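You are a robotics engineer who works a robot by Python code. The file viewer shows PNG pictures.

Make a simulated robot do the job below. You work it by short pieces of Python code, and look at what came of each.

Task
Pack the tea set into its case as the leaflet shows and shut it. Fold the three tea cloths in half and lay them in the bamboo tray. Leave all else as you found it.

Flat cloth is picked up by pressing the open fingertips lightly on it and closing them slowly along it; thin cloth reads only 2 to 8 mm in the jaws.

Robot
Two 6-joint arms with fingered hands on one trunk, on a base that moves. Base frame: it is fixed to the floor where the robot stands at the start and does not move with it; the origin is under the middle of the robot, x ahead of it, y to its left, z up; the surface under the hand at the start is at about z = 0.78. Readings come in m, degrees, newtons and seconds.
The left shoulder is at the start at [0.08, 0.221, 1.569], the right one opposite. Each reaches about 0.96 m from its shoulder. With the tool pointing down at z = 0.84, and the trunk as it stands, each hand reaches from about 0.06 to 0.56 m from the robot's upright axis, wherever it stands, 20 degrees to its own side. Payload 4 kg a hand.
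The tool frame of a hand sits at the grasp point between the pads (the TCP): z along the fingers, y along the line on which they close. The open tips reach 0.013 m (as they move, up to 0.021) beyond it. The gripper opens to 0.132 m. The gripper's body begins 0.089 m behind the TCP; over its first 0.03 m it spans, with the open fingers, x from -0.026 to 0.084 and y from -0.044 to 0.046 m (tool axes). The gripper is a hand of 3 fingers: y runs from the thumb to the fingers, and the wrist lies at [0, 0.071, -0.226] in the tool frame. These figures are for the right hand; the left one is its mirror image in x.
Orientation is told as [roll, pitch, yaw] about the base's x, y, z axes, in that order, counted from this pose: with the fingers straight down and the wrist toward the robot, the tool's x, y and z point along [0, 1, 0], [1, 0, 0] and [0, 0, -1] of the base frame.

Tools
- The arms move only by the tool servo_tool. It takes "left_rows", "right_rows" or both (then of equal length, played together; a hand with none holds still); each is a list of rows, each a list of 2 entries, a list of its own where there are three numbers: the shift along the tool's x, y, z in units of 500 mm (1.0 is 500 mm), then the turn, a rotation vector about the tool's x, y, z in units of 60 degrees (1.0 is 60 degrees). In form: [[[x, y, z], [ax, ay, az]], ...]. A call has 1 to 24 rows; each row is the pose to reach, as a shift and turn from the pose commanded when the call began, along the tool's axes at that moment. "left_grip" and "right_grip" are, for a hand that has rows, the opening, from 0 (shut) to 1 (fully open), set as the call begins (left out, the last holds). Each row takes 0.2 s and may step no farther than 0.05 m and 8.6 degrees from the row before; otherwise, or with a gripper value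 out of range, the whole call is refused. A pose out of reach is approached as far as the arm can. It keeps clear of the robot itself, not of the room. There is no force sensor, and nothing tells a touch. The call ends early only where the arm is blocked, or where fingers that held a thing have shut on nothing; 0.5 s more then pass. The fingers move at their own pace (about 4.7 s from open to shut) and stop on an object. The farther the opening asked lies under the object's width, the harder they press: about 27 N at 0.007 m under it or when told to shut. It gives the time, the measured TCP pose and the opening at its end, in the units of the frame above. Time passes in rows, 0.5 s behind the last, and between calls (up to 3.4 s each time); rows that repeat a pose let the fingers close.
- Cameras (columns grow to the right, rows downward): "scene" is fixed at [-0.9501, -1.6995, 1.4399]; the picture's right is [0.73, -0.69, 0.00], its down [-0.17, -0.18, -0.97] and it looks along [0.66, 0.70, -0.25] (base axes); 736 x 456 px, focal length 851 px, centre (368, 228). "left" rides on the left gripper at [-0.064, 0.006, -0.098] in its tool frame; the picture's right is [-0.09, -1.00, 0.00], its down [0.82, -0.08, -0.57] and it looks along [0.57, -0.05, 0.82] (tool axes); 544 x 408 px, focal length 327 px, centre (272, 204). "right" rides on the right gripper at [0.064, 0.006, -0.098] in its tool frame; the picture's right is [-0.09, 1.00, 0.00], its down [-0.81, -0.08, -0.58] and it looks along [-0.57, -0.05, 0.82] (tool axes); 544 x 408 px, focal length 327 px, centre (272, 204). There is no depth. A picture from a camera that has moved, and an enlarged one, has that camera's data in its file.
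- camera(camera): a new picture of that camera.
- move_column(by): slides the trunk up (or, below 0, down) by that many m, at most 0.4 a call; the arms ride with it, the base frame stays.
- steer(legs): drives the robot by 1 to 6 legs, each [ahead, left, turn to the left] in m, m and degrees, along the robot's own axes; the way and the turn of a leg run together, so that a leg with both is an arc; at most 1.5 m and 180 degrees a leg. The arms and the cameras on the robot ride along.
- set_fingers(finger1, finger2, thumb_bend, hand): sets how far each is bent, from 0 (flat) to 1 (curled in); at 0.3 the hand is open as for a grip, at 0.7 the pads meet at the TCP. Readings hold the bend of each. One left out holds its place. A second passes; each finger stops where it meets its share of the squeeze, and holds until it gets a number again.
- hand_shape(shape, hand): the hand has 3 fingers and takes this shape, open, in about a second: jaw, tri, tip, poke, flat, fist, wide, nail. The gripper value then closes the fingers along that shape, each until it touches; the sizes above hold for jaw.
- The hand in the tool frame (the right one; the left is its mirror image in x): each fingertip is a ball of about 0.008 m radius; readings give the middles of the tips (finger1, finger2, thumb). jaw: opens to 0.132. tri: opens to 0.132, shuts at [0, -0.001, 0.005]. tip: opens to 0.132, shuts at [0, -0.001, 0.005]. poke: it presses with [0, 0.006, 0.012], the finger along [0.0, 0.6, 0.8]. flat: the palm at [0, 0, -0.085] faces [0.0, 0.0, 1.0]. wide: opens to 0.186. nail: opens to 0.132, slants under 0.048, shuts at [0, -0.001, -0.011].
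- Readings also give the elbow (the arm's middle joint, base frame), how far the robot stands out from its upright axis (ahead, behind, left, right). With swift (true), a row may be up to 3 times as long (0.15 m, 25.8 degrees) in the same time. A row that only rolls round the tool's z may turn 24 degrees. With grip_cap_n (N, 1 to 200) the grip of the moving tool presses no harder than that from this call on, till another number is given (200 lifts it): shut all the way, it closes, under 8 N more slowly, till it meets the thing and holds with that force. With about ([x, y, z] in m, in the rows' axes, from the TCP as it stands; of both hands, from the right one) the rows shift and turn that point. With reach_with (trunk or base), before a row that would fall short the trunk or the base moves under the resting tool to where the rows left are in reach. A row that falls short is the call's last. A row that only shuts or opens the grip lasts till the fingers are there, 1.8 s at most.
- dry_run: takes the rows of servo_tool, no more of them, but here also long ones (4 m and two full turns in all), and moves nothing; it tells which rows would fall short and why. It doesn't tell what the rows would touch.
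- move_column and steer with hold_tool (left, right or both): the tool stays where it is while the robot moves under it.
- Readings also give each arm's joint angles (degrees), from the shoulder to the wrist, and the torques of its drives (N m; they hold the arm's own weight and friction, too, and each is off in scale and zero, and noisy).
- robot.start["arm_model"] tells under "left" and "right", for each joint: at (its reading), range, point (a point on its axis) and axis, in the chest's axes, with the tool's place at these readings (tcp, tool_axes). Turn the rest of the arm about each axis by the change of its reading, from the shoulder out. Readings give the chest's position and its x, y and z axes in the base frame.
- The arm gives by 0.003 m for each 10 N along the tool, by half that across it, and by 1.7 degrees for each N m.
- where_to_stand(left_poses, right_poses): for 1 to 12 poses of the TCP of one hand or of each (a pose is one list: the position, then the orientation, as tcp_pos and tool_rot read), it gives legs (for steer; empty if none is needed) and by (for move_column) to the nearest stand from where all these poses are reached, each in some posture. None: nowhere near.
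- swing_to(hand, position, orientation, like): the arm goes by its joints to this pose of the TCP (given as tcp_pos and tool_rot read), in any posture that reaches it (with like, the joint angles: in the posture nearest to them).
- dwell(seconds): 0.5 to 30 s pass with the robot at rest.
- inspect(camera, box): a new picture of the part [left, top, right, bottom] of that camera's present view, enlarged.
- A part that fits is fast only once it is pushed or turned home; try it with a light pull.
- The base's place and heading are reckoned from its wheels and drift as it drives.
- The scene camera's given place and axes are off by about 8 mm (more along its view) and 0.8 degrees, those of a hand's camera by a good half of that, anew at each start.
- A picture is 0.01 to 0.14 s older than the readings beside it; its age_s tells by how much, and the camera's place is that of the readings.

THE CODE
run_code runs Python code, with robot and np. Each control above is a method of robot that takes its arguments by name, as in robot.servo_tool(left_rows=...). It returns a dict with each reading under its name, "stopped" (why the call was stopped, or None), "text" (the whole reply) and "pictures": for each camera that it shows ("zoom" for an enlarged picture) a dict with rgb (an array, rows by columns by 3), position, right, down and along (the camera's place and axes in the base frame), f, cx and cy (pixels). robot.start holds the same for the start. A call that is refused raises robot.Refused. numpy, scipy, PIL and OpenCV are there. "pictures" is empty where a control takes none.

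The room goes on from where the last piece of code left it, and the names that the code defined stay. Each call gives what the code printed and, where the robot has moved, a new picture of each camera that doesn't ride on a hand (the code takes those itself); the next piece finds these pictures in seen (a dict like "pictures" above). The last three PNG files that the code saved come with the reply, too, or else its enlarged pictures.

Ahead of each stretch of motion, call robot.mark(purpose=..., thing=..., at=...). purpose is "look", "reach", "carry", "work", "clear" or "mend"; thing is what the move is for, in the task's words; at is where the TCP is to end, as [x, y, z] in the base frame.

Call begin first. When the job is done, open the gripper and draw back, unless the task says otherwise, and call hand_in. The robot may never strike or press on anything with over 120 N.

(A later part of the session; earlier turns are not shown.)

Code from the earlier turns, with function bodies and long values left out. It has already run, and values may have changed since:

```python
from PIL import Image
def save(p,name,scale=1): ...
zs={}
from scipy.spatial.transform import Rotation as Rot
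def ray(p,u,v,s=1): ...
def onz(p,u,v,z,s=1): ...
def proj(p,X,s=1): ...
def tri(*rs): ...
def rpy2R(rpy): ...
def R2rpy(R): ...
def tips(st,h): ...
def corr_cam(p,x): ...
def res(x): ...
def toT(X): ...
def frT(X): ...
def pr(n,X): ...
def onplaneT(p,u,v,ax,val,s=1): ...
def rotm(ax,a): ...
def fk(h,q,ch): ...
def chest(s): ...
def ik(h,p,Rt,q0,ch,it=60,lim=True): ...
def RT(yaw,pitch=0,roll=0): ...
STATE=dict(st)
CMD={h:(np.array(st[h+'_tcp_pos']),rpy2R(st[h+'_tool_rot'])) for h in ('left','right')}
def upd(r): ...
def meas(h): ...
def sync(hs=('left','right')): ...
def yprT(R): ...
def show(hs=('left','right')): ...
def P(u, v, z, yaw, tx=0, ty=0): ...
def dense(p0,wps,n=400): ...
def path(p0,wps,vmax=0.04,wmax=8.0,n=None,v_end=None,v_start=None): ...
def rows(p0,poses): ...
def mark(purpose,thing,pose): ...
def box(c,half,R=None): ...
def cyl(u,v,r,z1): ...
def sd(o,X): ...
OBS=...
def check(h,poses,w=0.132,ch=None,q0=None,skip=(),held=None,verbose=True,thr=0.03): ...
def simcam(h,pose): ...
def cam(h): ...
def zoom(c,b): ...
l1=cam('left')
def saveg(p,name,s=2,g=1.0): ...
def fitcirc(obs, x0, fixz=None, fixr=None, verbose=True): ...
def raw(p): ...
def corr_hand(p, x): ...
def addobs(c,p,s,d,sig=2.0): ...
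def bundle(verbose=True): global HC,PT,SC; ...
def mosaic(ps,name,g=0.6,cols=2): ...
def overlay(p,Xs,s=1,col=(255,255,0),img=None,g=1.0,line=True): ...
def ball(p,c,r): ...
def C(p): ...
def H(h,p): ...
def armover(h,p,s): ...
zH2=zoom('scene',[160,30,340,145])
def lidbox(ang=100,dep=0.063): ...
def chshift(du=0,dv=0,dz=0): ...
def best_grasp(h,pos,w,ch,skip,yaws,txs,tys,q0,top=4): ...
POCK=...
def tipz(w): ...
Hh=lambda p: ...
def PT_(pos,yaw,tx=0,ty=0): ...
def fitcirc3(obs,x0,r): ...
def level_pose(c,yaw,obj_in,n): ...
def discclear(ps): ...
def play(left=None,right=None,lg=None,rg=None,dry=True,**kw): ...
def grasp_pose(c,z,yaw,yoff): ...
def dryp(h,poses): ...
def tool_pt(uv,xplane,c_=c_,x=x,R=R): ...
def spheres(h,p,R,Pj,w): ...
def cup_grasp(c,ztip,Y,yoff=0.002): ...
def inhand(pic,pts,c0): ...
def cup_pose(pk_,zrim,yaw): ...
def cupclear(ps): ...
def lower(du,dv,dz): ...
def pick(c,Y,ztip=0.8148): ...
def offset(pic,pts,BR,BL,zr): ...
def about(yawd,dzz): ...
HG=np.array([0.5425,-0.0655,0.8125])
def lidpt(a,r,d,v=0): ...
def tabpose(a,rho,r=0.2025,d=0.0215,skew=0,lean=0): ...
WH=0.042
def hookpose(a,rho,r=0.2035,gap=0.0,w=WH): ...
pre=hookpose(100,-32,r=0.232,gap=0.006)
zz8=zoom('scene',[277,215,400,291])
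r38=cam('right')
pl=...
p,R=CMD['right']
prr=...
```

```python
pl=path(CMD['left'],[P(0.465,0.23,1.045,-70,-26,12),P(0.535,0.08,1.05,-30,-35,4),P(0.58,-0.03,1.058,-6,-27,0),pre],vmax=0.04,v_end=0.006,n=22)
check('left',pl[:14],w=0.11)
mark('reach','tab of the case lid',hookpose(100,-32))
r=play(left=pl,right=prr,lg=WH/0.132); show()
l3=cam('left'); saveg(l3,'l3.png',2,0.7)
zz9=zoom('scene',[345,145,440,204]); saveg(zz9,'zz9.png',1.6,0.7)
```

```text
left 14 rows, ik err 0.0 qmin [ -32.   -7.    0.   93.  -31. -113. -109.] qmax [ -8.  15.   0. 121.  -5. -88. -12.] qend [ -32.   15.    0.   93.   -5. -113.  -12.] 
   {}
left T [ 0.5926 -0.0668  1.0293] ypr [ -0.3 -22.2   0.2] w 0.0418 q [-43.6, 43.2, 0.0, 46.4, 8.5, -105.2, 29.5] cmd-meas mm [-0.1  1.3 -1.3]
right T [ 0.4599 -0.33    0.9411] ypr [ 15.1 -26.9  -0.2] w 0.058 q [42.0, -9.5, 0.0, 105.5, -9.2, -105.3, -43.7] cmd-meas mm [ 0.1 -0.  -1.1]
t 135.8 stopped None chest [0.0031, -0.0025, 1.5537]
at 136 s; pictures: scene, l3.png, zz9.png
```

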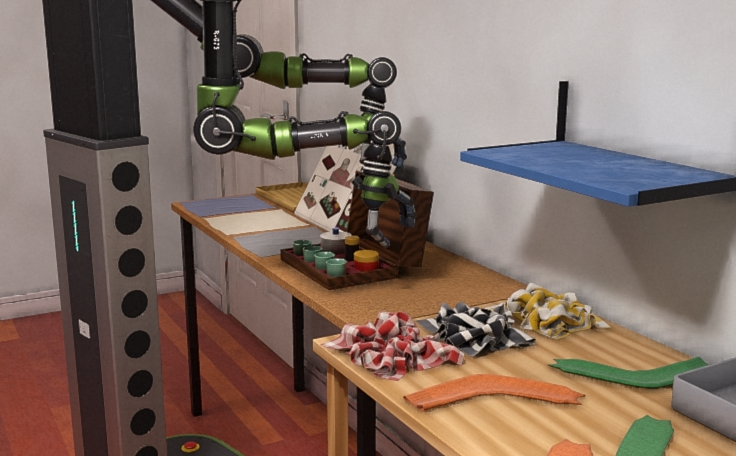

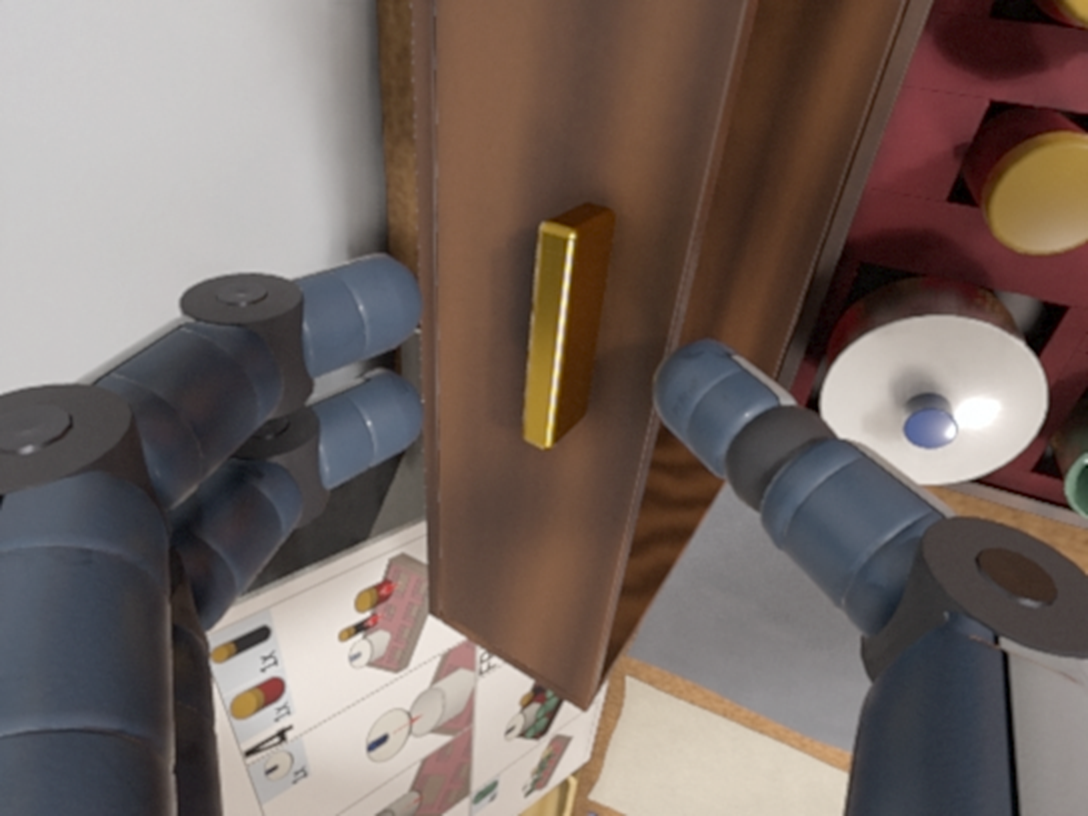

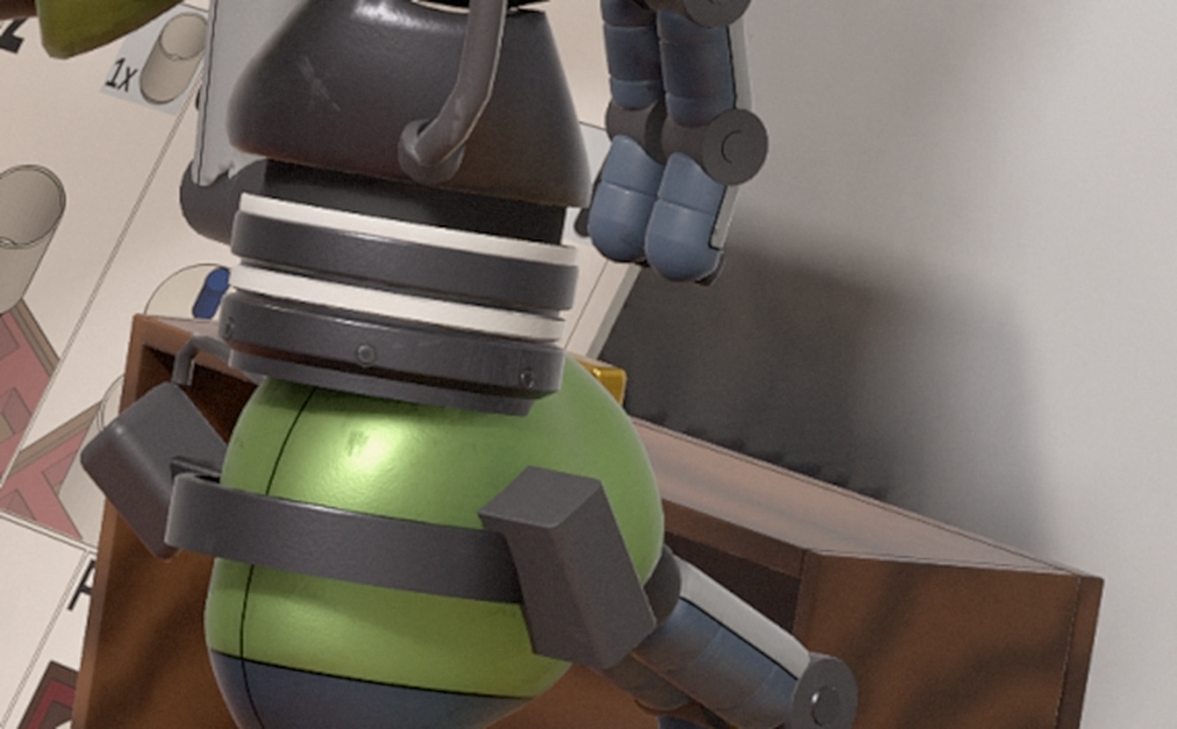

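```python
Hl=lambda p:H('left',p)
def tabwire(a):
    c=[[lidpt(a,r_,d_,v_) for r_,d_,v_ in ((0.19,0.018,s),(0.208,0.018,s),(0.208,0.025,s),(0.19,0.025,s),(0.19,0.018,s))] for s in(-0.0235,0.0235)]
    e=[[lidpt(a,0.208,d_,s) for s in(-0.0235,0.0235)] for d_ in(0.018,0.025)]
    f=[[lidpt(a,0.19,d_,s) for d_,s in((0,-0.14),(0,0.137),(0.067,0.137),(0.067,-0.14),(0,-0.14))]]
    return [frT(np.array(x)) for x in c+e+f]
Image.fromarray(overlay(Hl(l3),tabwire(100),2,g=0.7)).save('ov.png')
def inlid(X,a):
    Y=toT(X)-HG; a=np.radians(a); return np.array([-Y[0]*np.cos(a)+Y[2]*np.sin(a),Y[0]*np.sin(a)+Y[2]*np.cos(a)])
prof=[(100,-32,0.218,0.003),(100,-32,0.2035,0.002),(98,-30,0.2035,0),(92,-25,0.2035,0),(85,-18,0.204,0),(78,-12,0.2045,0),(72,-8,0.205,0)]
for a,rho,r_,g in prof:
    p,R=hookpose(a,rho,r_,g); print(a,'thumb',inlid(p+R@[0,-0.03,0.0047],a),'distal',inlid(p+R@[0,-0.044,-0.016],a),'finger distal',inlid(p+R@[0,0.042,-0.016],a))
```

```text
100 thumb [ 0.187  -0.0142] distal [ 0.1971 -0.037 ] finger distal [0.2427 0.0359]
100 thumb [ 0.1725 -0.0152] distal [ 0.1826 -0.038 ] finger distal [0.2282 0.0349]
98 thumb [ 0.1743 -0.0182] distal [ 0.1852 -0.0407] finger distal [0.2282 0.0338]
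92 thumb [ 0.1788 -0.0206] distal [ 0.1917 -0.042 ] finger distal [0.228  0.0359]
85 thumb [ 0.1861 -0.0232] distal [ 0.2014 -0.0429] finger distal [0.228  0.0389]
78 thumb [ 0.1925 -0.0248] distal [ 0.2099 -0.0428] finger distal [0.2277 0.0413]
72 thumb [ 0.1971 -0.0255] distal [ 0.2156 -0.0422] finger distal [0.2276 0.043 ]
at 136 s; pictures: ov.png
```

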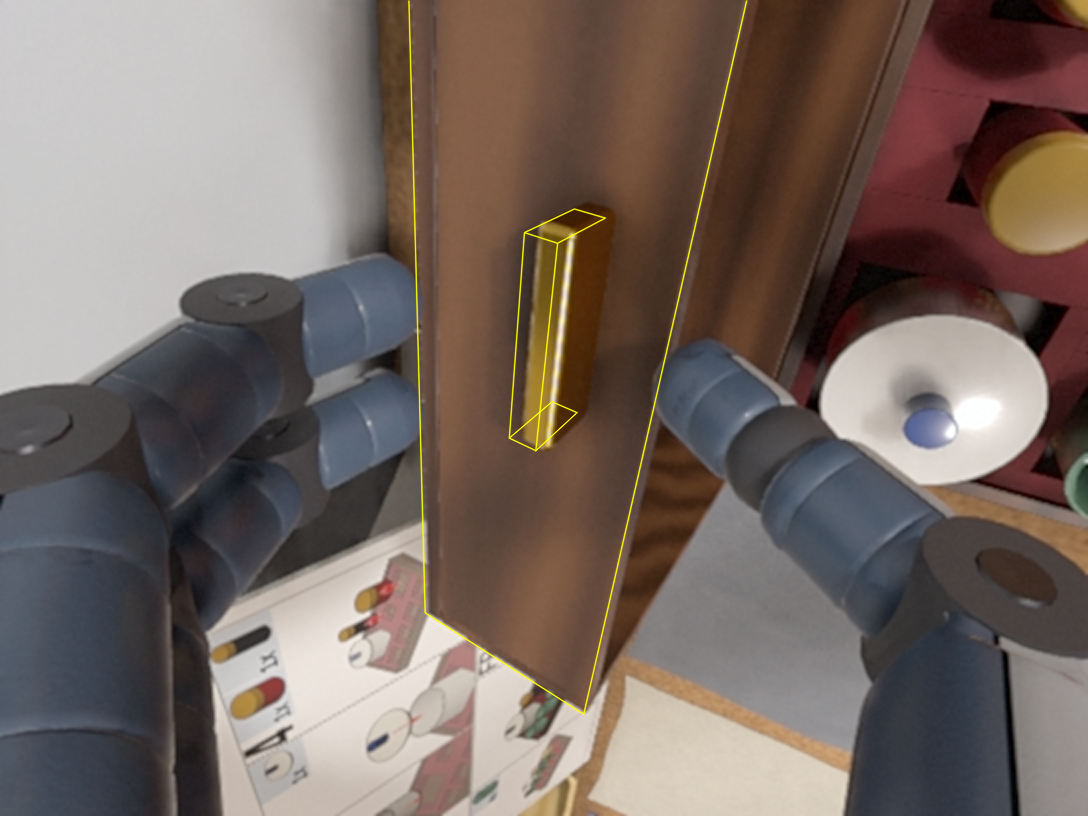

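```python
HG=np.array([0.5410,-0.0655,0.8120])
sync(['left'])
pa=path(CMD['left'],[hookpose(100,-32,0.218,0.003),hookpose(100,-32,0.2035,0.002)],vmax=0.009,v_end=0.004,v_start=0.005)
angs=[99,97,94,90,86,82,78,75,73,72]
pb=[hookpose(a,np.interp(a,[72,78,85,92,100],[-8,-12,-18,-25,-32]),np.interp(a,[72,90],[0.205,0.2035])) for a in angs]
check('left',pa+pb,w=WH,skip=('lid','catch'))
mark('work','shut the case lid',tabpose(0,12))
r=play(left=pa+pb); show(['left'])
l4=cam('left'); Image.fromarray(overlay(Hl(l4),tabwire(72),2,g=0.7)).save('l4.png')
```

```text
left 14 rows, ik err 0.0002 qmin [ -50.   22.    0.   42.    9. -111.   29.] qmax [ -44.   44.    0.   78.    9. -100.   37.] qend [ -50.   22.    0.   78.    9. -111.   37.] 
   {}
left T [ 0.481  -0.0659  1.0092] ypr [  0.4 -25.9  -0.2] w 0.0421 q [-50.1, 21.8, 0.0, 78.6, 8.9, -111.5, 37.8] cmd-meas mm [-0.3  0.4 -0.3]
t 139.2 stopped None chest [0.0027, -0.0021, 1.5537]
at 139 s; pictures: scene, l4.png
```

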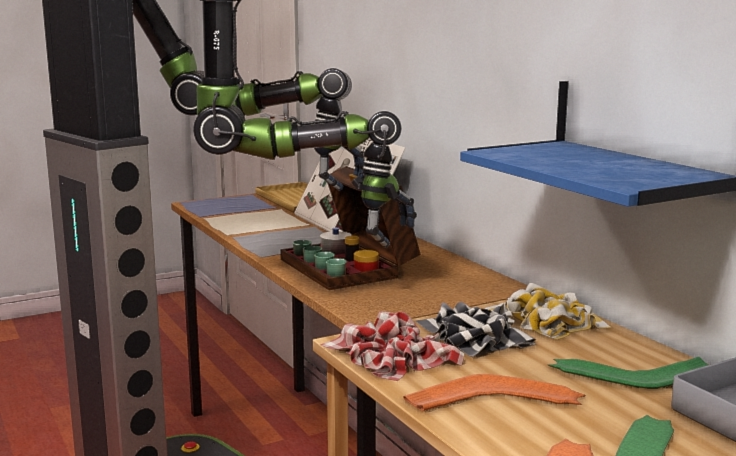

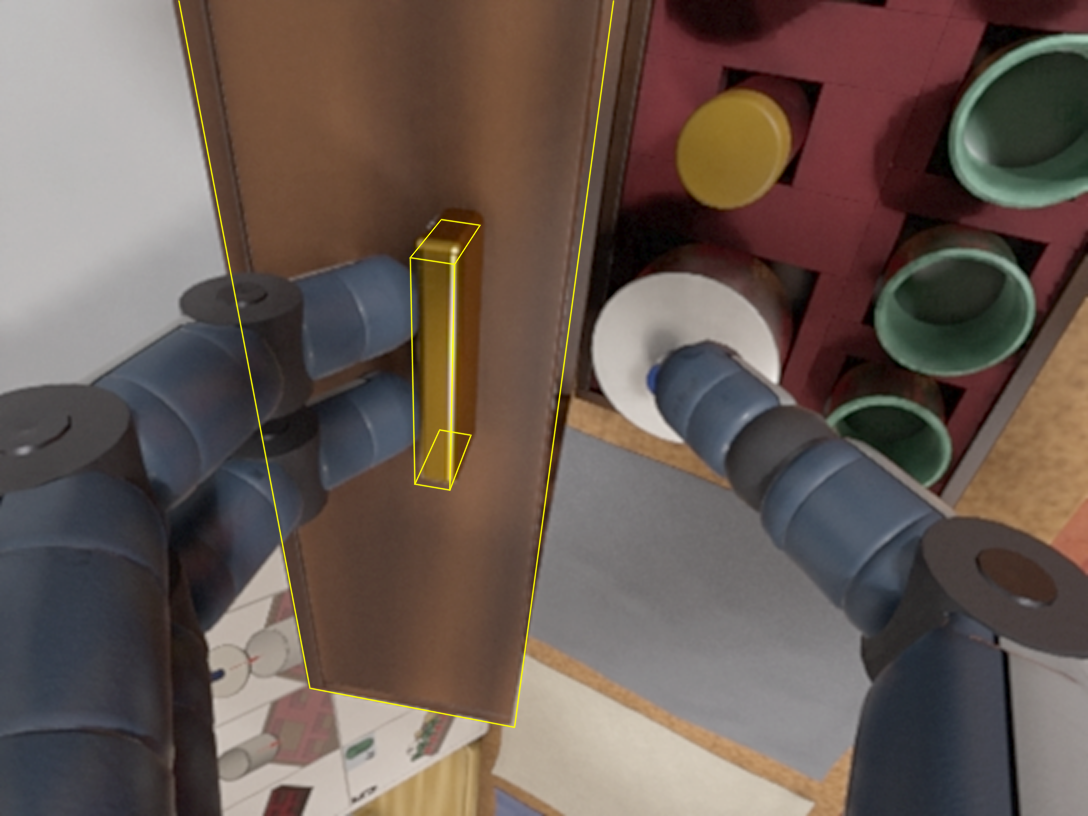

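```python
g=tabpose(67,-4,r=0.2033)
r=play(left=path(CMD['left'],[g],vmax=0.002,n=3)+[g]*5,lg=0.0,grip_cap_n=10); show(['left']); print(STATE['left_bend'],[inlid(t,67) for t in tips(STATE,'left')])
l5=cam('left'); Image.fromarray(overlay(Hl(l5),tabwire(67),2,g=0.7)).save('l5.png')
```

```text
left T [ 0.479  -0.0659  1.0118] ypr [  0.4 -26.9  -0.2] w 0.0184 q [-50.5, 21.0, 0.0, 80.1, 8.3, -111.4, 38.1] cmd-meas mm [0.1 0.4 0.2]
t 141.4 stopped None chest [0.0026, -0.0021, 1.5537]
[0.62, 0.62, 0.77] [array([0.206 , 0.0441]), array([0.2059, 0.044 ]), array([0.2092, 0.0211])]
at 141 s; pictures: scene, l5.png
```

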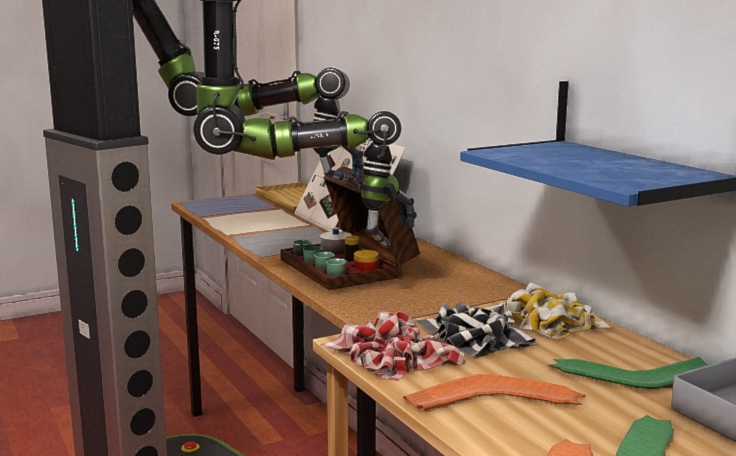

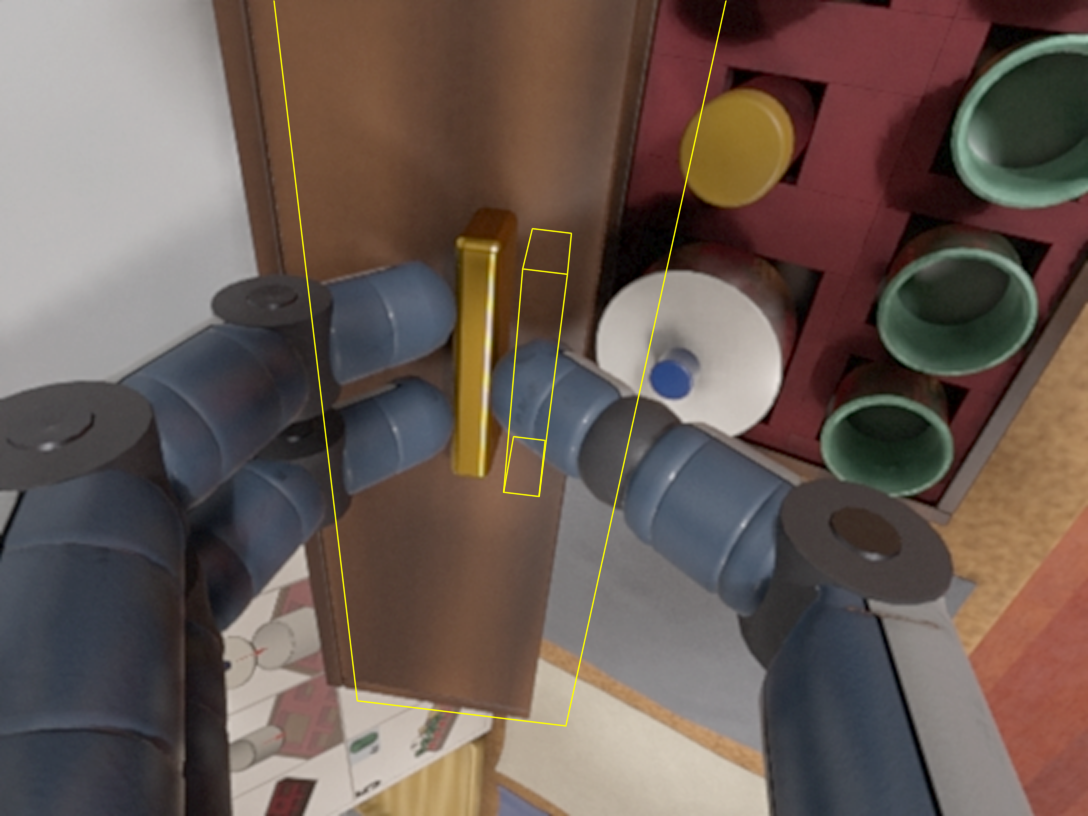

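```python
r=upd(robot.set_fingers(thumb_bend=0.70,hand='left')); print(STATE['left_bend'],STATE['left_fingertips'])
print([inlid(t,70.2) for t in tips(STATE,'left')]); show(['left'])
l5=cam('left'); Image.fromarray(overlay(Hl(l5),tabwire(70.2),2,g=0.7)).save('l5.png')
```

```text
[0.62, 0.62, 0.7] [[-0.0116, 0.0229, 0.0037], [0.0115, 0.0229, 0.0038], [0.0003, -0.0101, 0.0039]]
[array([0.2083, 0.0324]), array([0.2082, 0.0323]), array([ 0.204 , -0.0004])]
left T [ 0.4788 -0.066   1.0119] ypr [  0.4 -26.9  -0.2] w 0.0198 q [-50.5, 21.0, 0.0, 80.1, 8.3, -111.4, 38.1] cmd-meas mm [0.3 0.5 0.1]
t 142.3 stopped None chest [0.0025, -0.0021, 1.5537]
at 142 s; pictures: scene, l5.png
```

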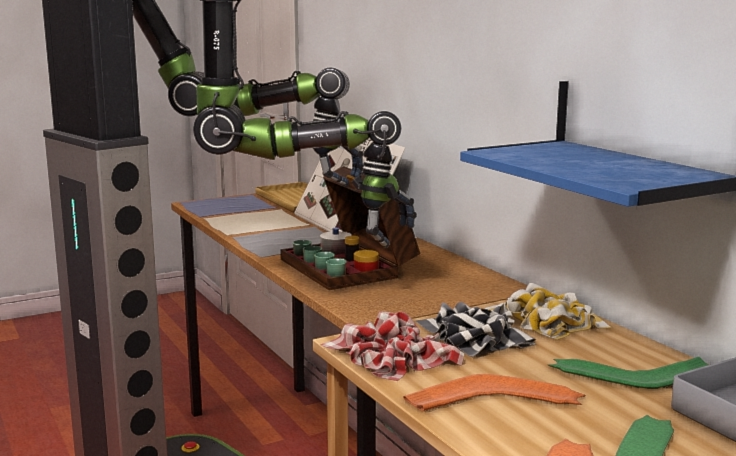

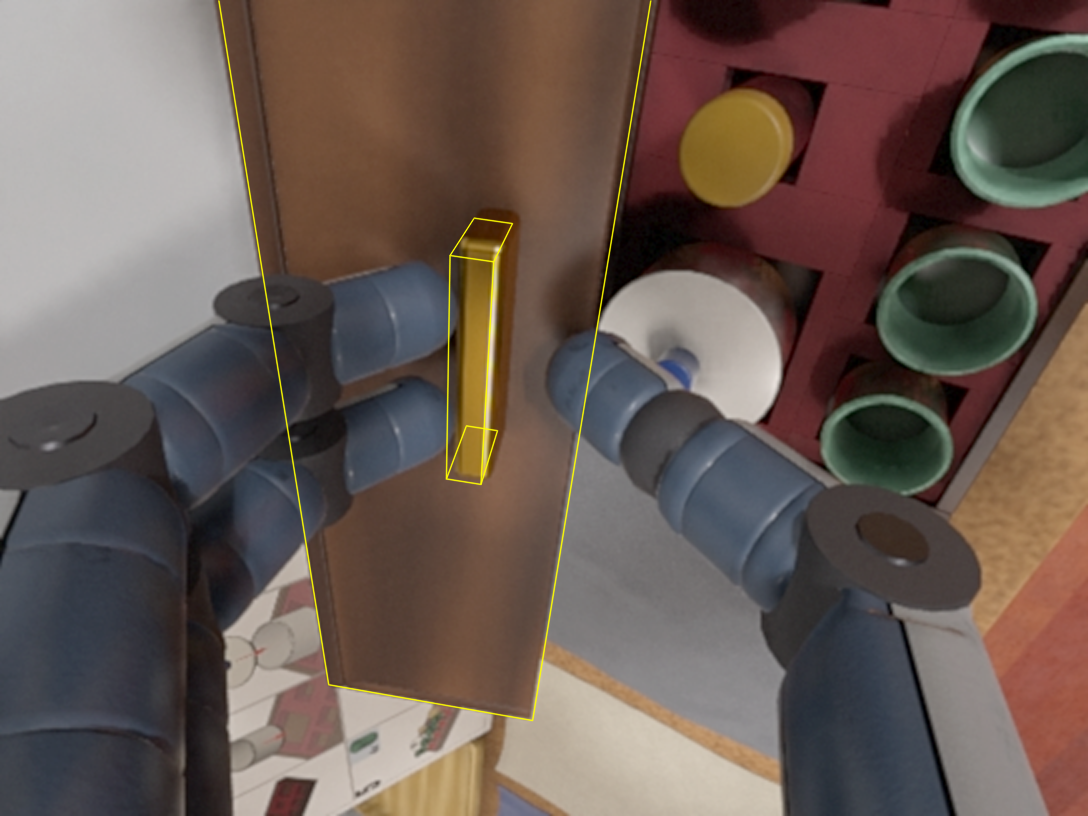

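```python
TT=np.array([0,-0.0101,0.0039])
def thumbpose(a,rho,r=0.2022,d=0.009):
    R=P(0,0,0,0,a-90+rho,0)[1]; return (frT(lidpt(a,r,d))-R@TT,R)
sync(['left'])
angs=[67,65.5,63,60,56.5,53,49.5,46,43,40.5,39,38]
pb=[thumbpose(a,np.interp(a,[38,50,67.6],[0,-1,-4])) for a in angs]
check('left',pb,w=0.02,skip=('lid','catch'))
r=play(left=pb); show(['left']); print(STATE['left_bend'],[inlid(t,38) for t in tips(STATE,'left')])
l6=cam('left'); Image.fromarray(overlay(Hl(l6),tabwire(38),2,g=0.7)).save('l6.png')
```

```text
left 12 rows, ik err 0.0002 qmin [ -67.    0.    0.   79.   -9. -111.   38.] qmax [-50.  21.   0.  92.   8. -84.  52.] qend [-67.   0.   0.  91.  -9. -84.  52.] 
   {}
left T [ 0.3906 -0.0653  0.9539] ypr [ -0.  -52.   -0.1] w 0.0187 q [-66.8, -0.2, 0.0, 91.6, -9.4, -83.8, 52.0] cmd-meas mm [-0.3 -0.2  0. ]
t 145.4 stopped None chest [0.0016, -0.0015, 1.5537]
[0.62, 0.62, 0.7] [array([0.2009, 0.0406]), array([0.2025, 0.0407]), array([0.2014, 0.0103])]
at 145 s; pictures: scene, l6.png
```

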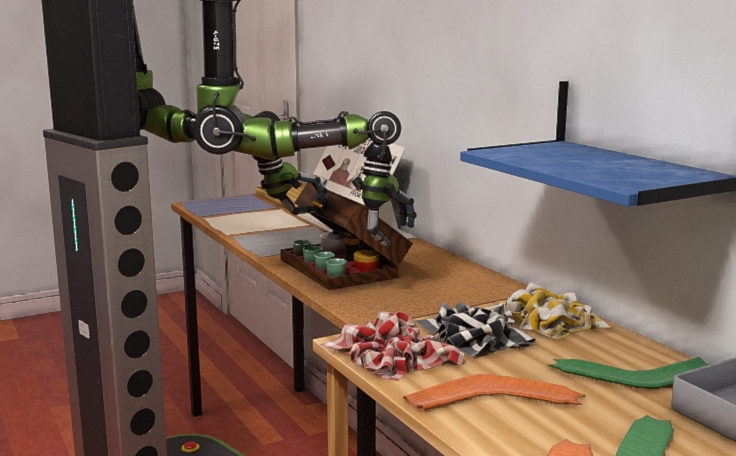

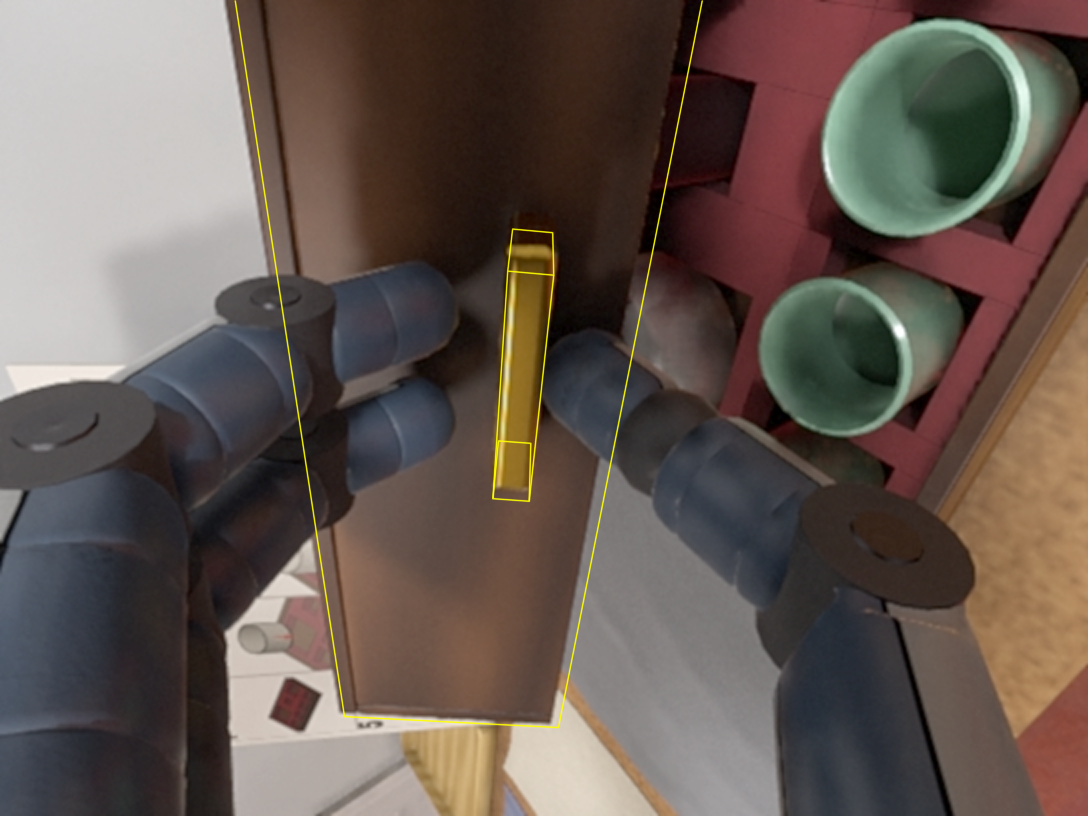

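```python
r=upd(robot.set_fingers(finger1=0.33,finger2=0.33,hand='left')); print(STATE['left_bend'],STATE['left_fingertips']); show(['left'])
print([inlid(t,38) for t in tips(STATE,'left')])
FT=np.mean(STATE['left_fingertips'][:2],0)
angs=[37,35,32,28.5,25,21.5,18,14.5,11.5,8.5,6,4,2.5,1.2,0.2,-0.6]
def rho_(a): return np.interp(a,[0,8,38],[26,24,0])
pb=[thumbpose(a,rho_(a),r=0.2018) for a in angs]
for a,(p,R) in list(zip(angs,pb))[::2]: print(a,inlid(p+R@FT,a))
check('left',pb,w=0.05,skip=('lid','catch')); print(dryp('left',pb))
l7=cam('left'); Image.fromarray(overlay(Hl(l7),tabwire(38),2,g=0.7)).save('l7.png')
```

```text
[0.4, 0.41, 0.68] [[-0.0125, 0.0572, 0.0061], [0.012, 0.0567, 0.005], [-0.0002, -0.01, 0.0026]]
left T [ 0.3907 -0.0653  0.9539] ypr [ -0.  -52.   -0.1] w 0.0529 q [-66.7, -0.2, 0.0, 91.6, -9.4, -83.8, 52.0] cmd-meas mm [-0.4 -0.2  0. ]
t 146.9 stopped None chest [0.0017, -0.0016, 1.5537]
[array([0.1997, 0.0765]), array([0.2008, 0.076 ]), array([0.2032, 0.0093])]
37 [0.1992 0.076 ]
32 [0.1945 0.0757]
25 [0.1881 0.0747]
18 [0.1817 0.073 ]
11.5 [0.176  0.0709]
6 [0.1725 0.0693]
2.5 [0.1716 0.0689]
0.2 [0.171  0.0686]
left 16 rows, ik err 0.0002 qmin [-79.  -2.   0.  62. -27. -83.  52.] qmax [-67.   1.   0.  91. -10. -55.  78.] qend [-79.   1.   0.  62. -27. -55.  78.] 
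   {'table': (0.0034, 'thumb', 15), 'case': (0.0117, 'thumb', 15), 'k2': (0.0183, 'finger', 15), 'k3': (0.0197, 'finger', 15)}
every row is in reach
at 147 s; pictures: scene, l7.png
```

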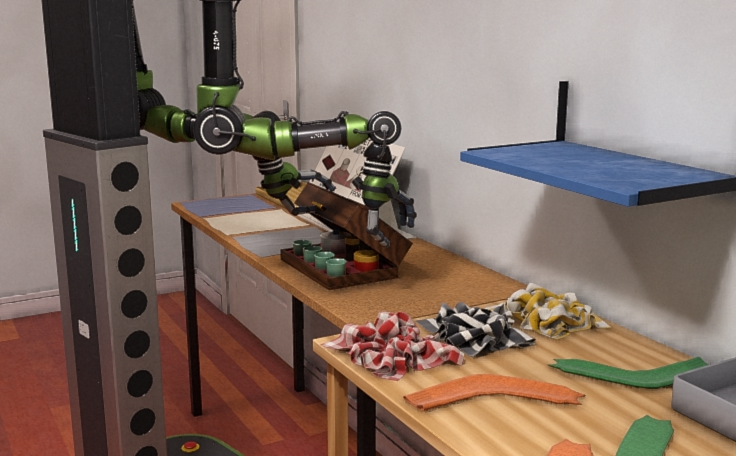

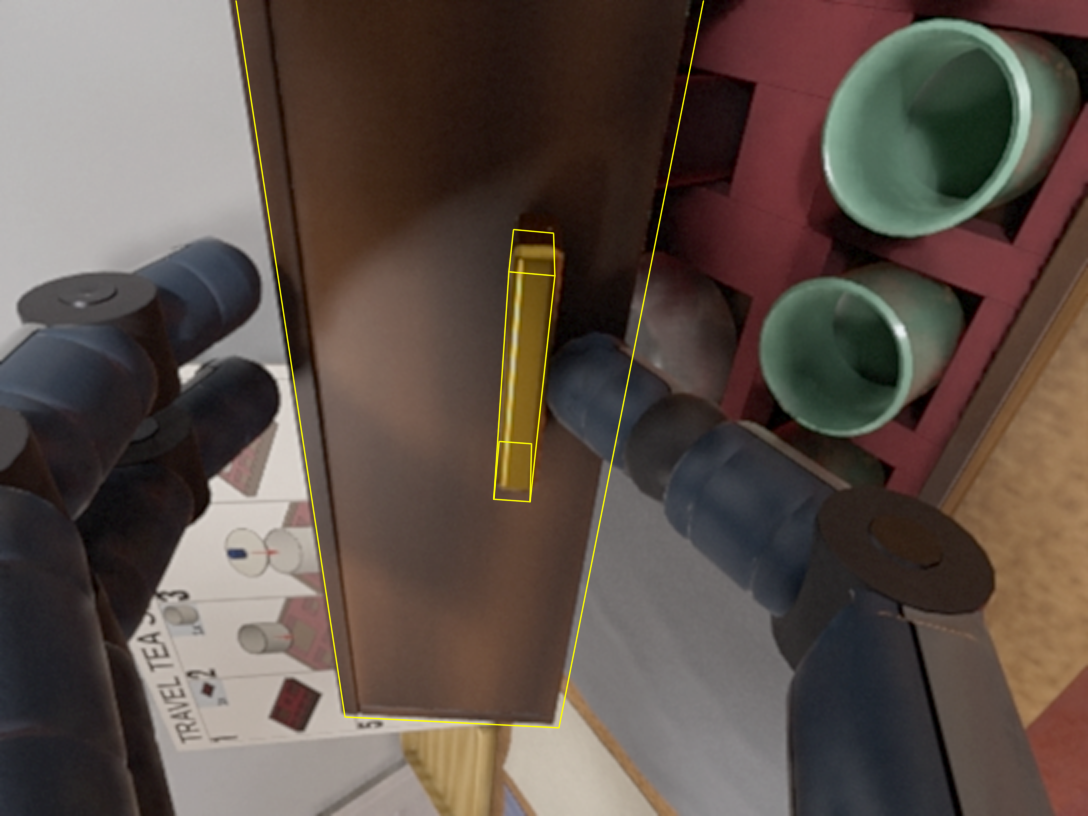

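```python
rr=robot.camera(camera='left'); print(rr.keys()); l7=rr['pictures']['left']
print({k:rr[k] for k in rr if k.startswith('left_') or k=='t'})
Image.fromarray(overlay(Hl(l7),tabwire(38),2,g=0.7)).save('l7.png')
```

```text
dict_keys(['stopped', 'text', 'taken', 'pictures'])
{}
at 147 s; pictures: l7.png
```

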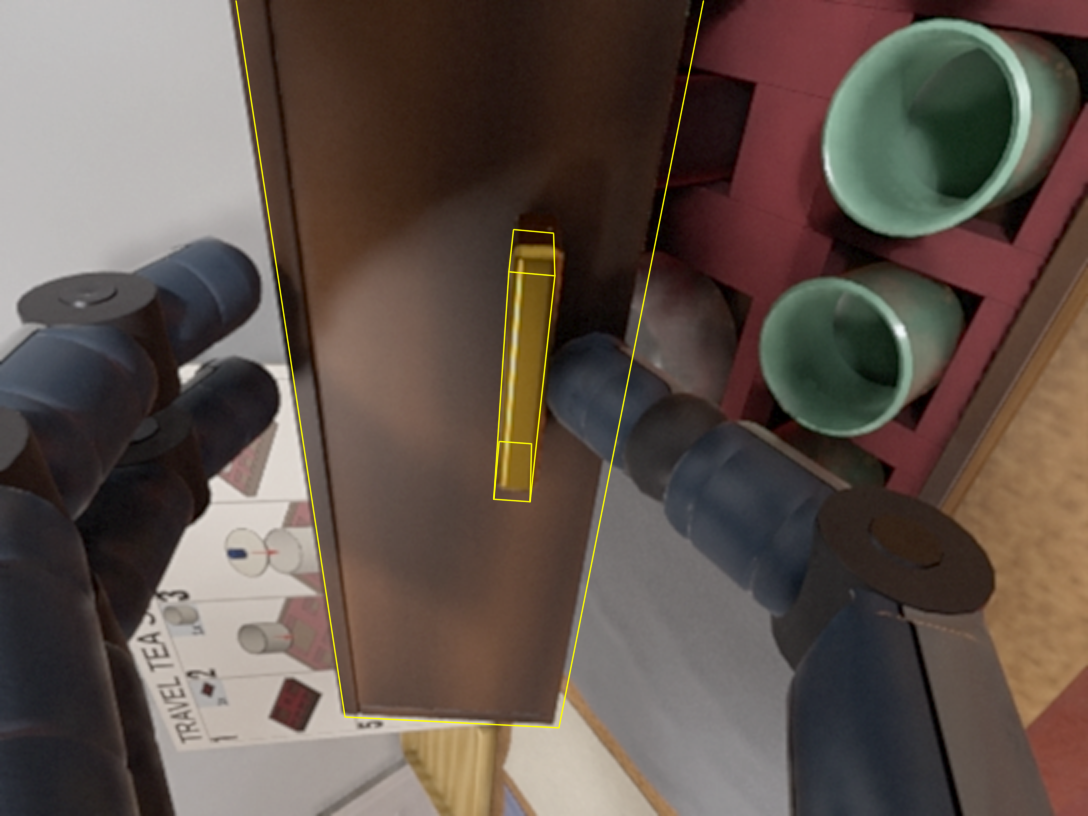

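```python
TT=np.array([0,-0.0100,0.0028]); sync(['left'])
angs=[37.3,35.5,33,30.5,28.5,27.5]
pb=[thumbpose(a,np.interp(a,[27.5,38],[4,0]),r=0.2022) for a in angs]
r=play(left=pb); show(['left']); print(STATE['left_bend'],STATE['left_fingertips'],[inlid(t,27.5) for t in tips(STATE,'left')])
l7=cam('left'); Image.fromarray(overlay(Hl(l7),tabwire(27.5),2,g=0.7)).save('l7.png')
```

```text
left T [ 0.3684 -0.0651  0.923 ] ypr [ -0.  -58.5   0.1] w 0.0637 q [-72.3, -2.9, 0.0, 86.5, -16.2, -73.9, 60.6] cmd-meas mm [ 0.2 -0.4  0.3]
t 148.8 stopped None chest [0.0016, -0.0015, 1.5537]
[0.33, 0.33, 0.7] [[-0.0121, 0.0691, 0.0056], [0.0119, 0.0682, 0.0055], [0.0001, -0.0089, 0.0044]] [array([0.1939, 0.0873]), array([0.1941, 0.0864]), array([0.2006, 0.0096])]
at 149 s; pictures: scene, l7.png
```

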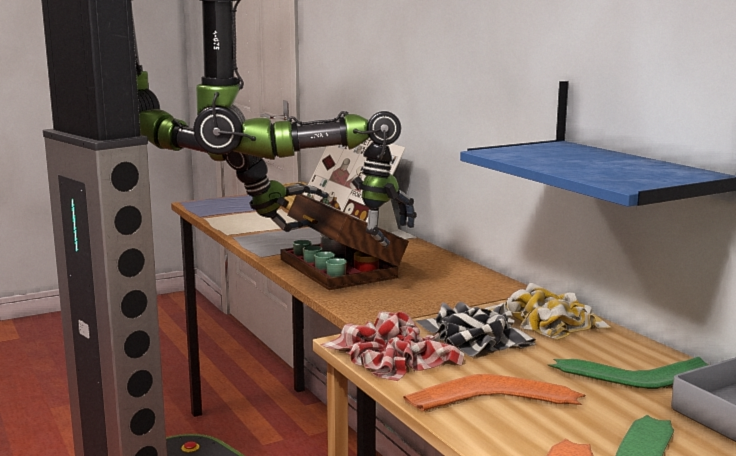

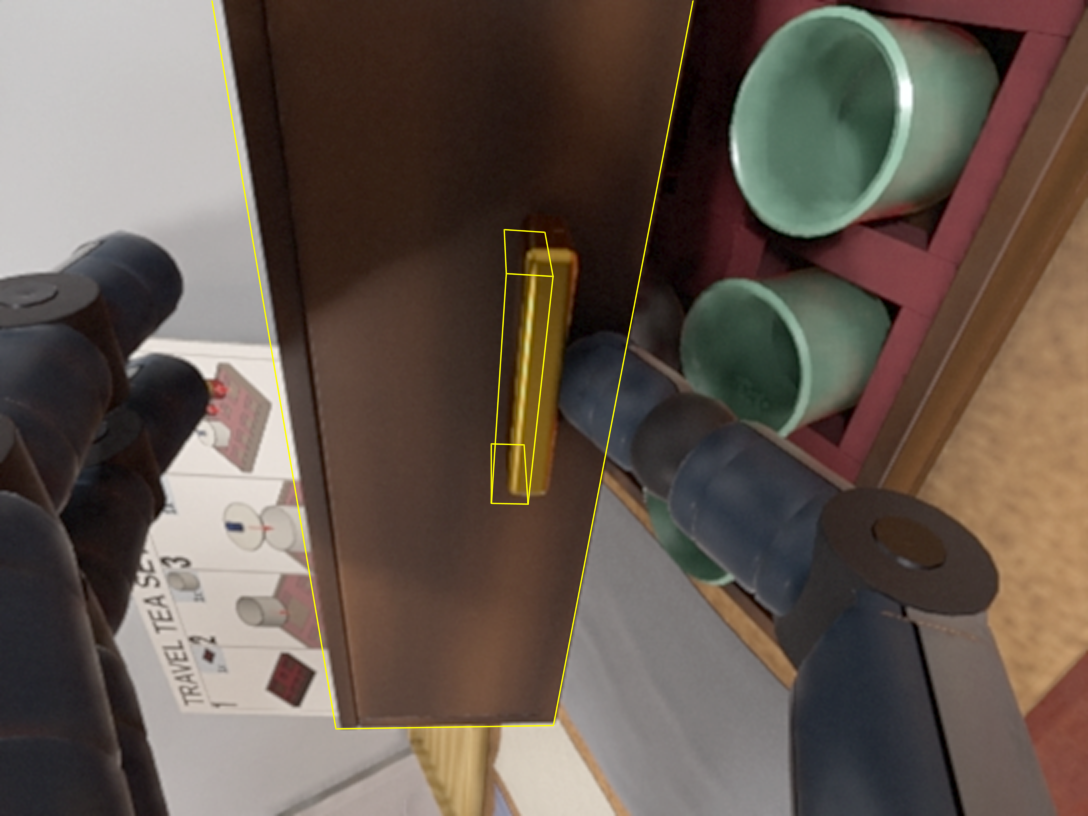

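```python
TT=np.array([0,-0.0095,0.004])
angs=[26.8,25,22.5,19.5,16.5,13.5,10.5,8,6,4.3,3,2,1.2,0.5,-0.3,-1.0]
pb=[thumbpose(a,np.interp(a,[0,6,27.5],[26,23,4]),r=0.2020) for a in angs]
FT=np.mean(STATE['left_fingertips'][:2],0); print([inlid(p+R@FT,max(a,0.8)) for a,(p,R) in list(zip(angs,pb))[::3]])
r=play(left=pb); show(['left']); print(STATE['left_bend'],[inlid(t,0) for t in tips(STATE,'left')])
l8=cam('left'); Image.fromarray(overlay(Hl(l8),tabwire(0),2,g=0.6)).save('l8.png')
zz8=zoom('scene',[265,215,405,302]); saveg(zz8,'zz8.png',2,0.6)
```

```text
[array([0.1942, 0.0868]), array([0.1855, 0.0854]), array([0.1751, 0.0824]), array([0.169 , 0.0798]), array([0.1671, 0.0789]), array([0.1687, 0.0733])]
left T [ 0.3394 -0.0658  0.8279] ypr [ -0.2 -65.    0.3] w 0.0648 q [-79.4, 1.3, 0.0, 61.1, -28.0, -54.5, 79.3] cmd-meas mm [-0.1  0.3 -0.1]
t 152.9 stopped None chest [0.0014, -0.0015, 1.5537]
[0.33, 0.33, 0.69] [array([0.1673, 0.0761]), array([0.1678, 0.0754]), array([0.2018, 0.005 ])]
at 153 s; pictures: scene, l8.png, zz8.png
```

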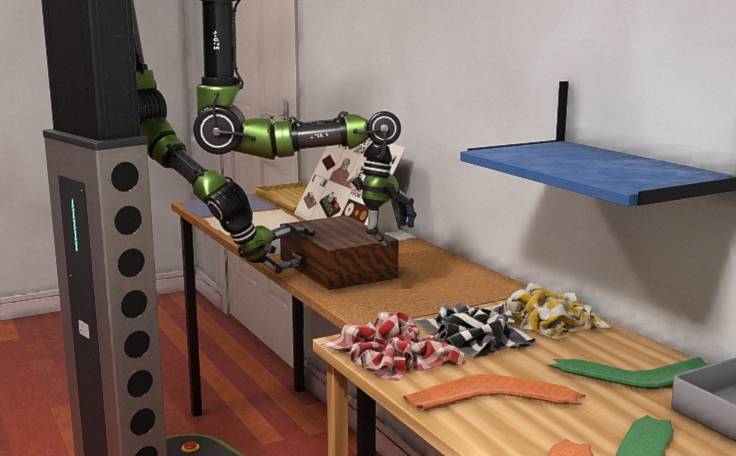

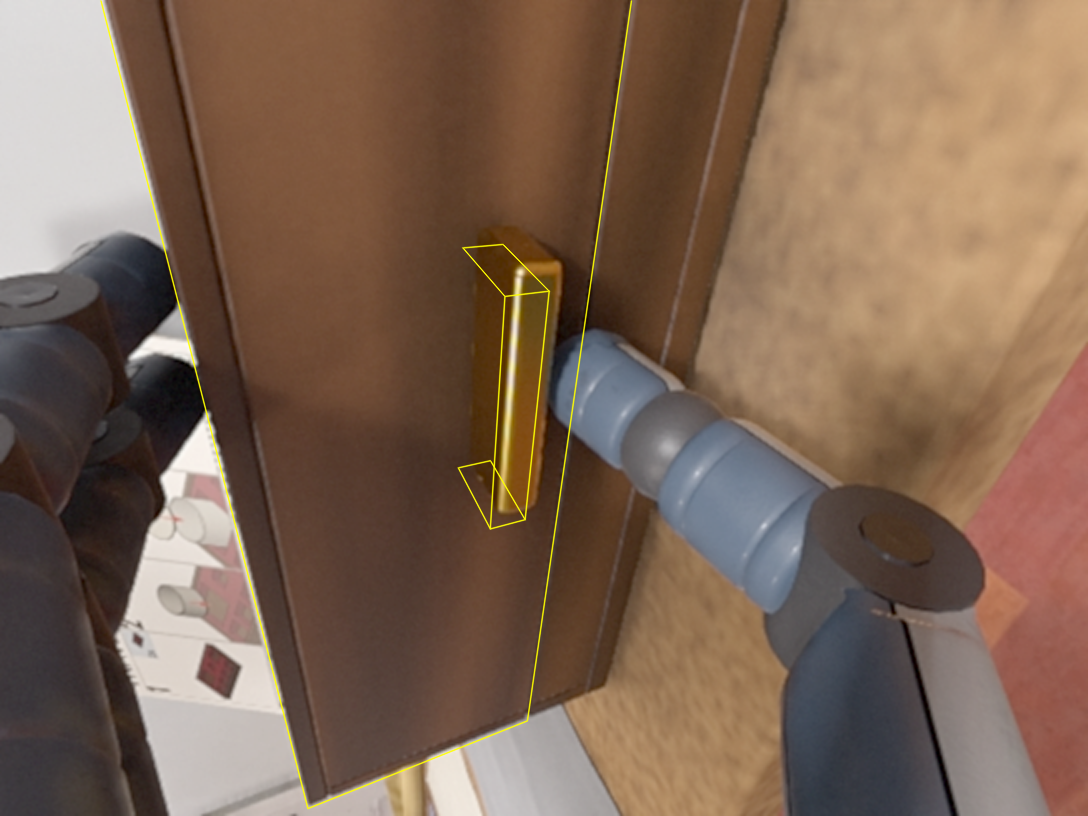

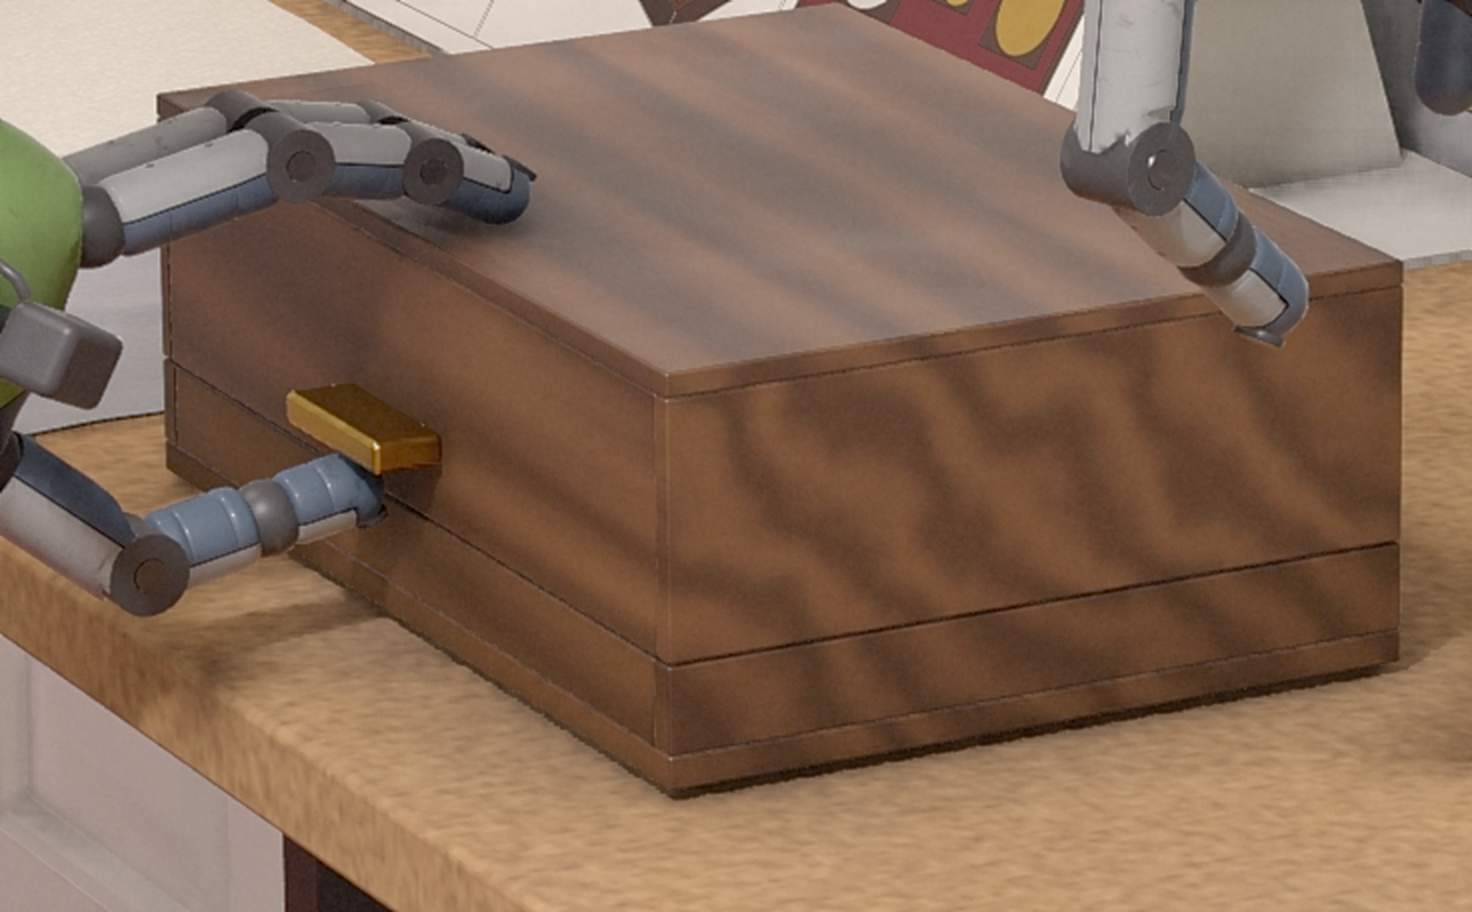

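```python
zfl=C(zs['floor'])
for n,uv in dict(legFL_nearcorner=(228,563),legFL_r=(262,557),legBL=(660,461)).items(): print(n,toT(onz(zfl,*uv,0,1.6)))
for z in(0.15,0.2,0.25,0.3): print(z,[toT(onz(zfl,*uv,z,1.6))[:2] for uv in((113,652),(200,637),(290,648),(360,682),(435,728))], [toT(onz(Hh(r38),*uv,z,2))[:2] for uv in ((945,122),(1040,165),(1066,220),(695,465))])
zL=C(zs['left'])
print('tray',[toT(onz(zL,*uv,z,1.6)) for uv,z in(((705,188),0.78),((703,146),0.807),((1015,106),0.807),((975,280),0.807))])
print('tray by left cam',[toT(onz(Hl(l1),*uv,0.807,2)) for uv in((890,215),(1085,193),(1085,402),(1000,405))])
print('handle',[onplaneT(C(zH2),*uv,0,uu,2) for uu in(0.74,0.79) for uv in((1020,690),(840,675))])
zTr=zoom('scene',[240,160,330,216]); saveg(zTr,'zTr.png',1.6,0.8)
zTd=zoom('scene',[200,60,340,200]); saveg(zTd,'zTd.png',1.6,0.8)
```

```text
legFL_nearcorner [0.3202 0.8185 0.    ]
legFL_r [0.349  0.8152 0.    ]
legBL [0.7229 0.8213 0.    ]
0.15 [array([0.1211, 0.443 ]), array([0.183 , 0.4344]), array([0.2353, 0.3875]), array([0.263 , 0.3166]), array([0.287 , 0.2314])] [array([-0.0365, -0.2534]), array([-0.1736, -0.266 ]), array([-0.2543, -0.2313]), array([-0.0431,  0.3041])]
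0.2 [array([0.0977, 0.3522]), array([0.1572, 0.3439]), array([0.2075, 0.2988]), array([0.2341, 0.2308]), array([0.2572, 0.1488])] [array([-0.01  , -0.2475]), array([-0.139 , -0.2595]), array([-0.215 , -0.2268]), array([-0.0161,  0.2773])]
0.25 [array([0.0743, 0.2614]), array([0.1314, 0.2535]), array([0.1796, 0.2102]), array([0.2052, 0.1449]), array([0.2274, 0.0662])] [array([ 0.0165, -0.2417]), array([-0.1045, -0.2529]), array([-0.1758, -0.2223]), array([0.0108, 0.2504])]
0.3 [array([0.0509, 0.1707]), array([0.1056, 0.163 ]), array([0.1518, 0.1216]), array([0.1763, 0.059 ]), array([ 0.1975, -0.0163])] [array([ 0.0431, -0.2359]), array([-0.0699, -0.2464]), array([-0.1365, -0.2178]), array([0.0377, 0.2236])]
tray [array([0.5929, 0.851 , 0.78  ]), array([0.5817, 0.8232, 0.807 ]), array([0.7496, 0.8378, 0.807 ]), array([0.5839, 0.515 , 0.807 ])]
tray by left cam [array([0.5771, 0.5077, 0.807 ]), array([0.5786, 0.6155, 0.807 ]), array([0.7826, 0.6997, 0.807 ]), array([0.7773, 0.6351, 0.807 ])]
handle [array([0.74  , 0.9117, 1.033 ]), array([0.74  , 1.1265, 1.0148]), array([0.79  , 1.0266, 1.0164]), array([0.79  , 1.2502, 0.9975])]
at 153 s; pictures: zTr.png, zTd.png
```

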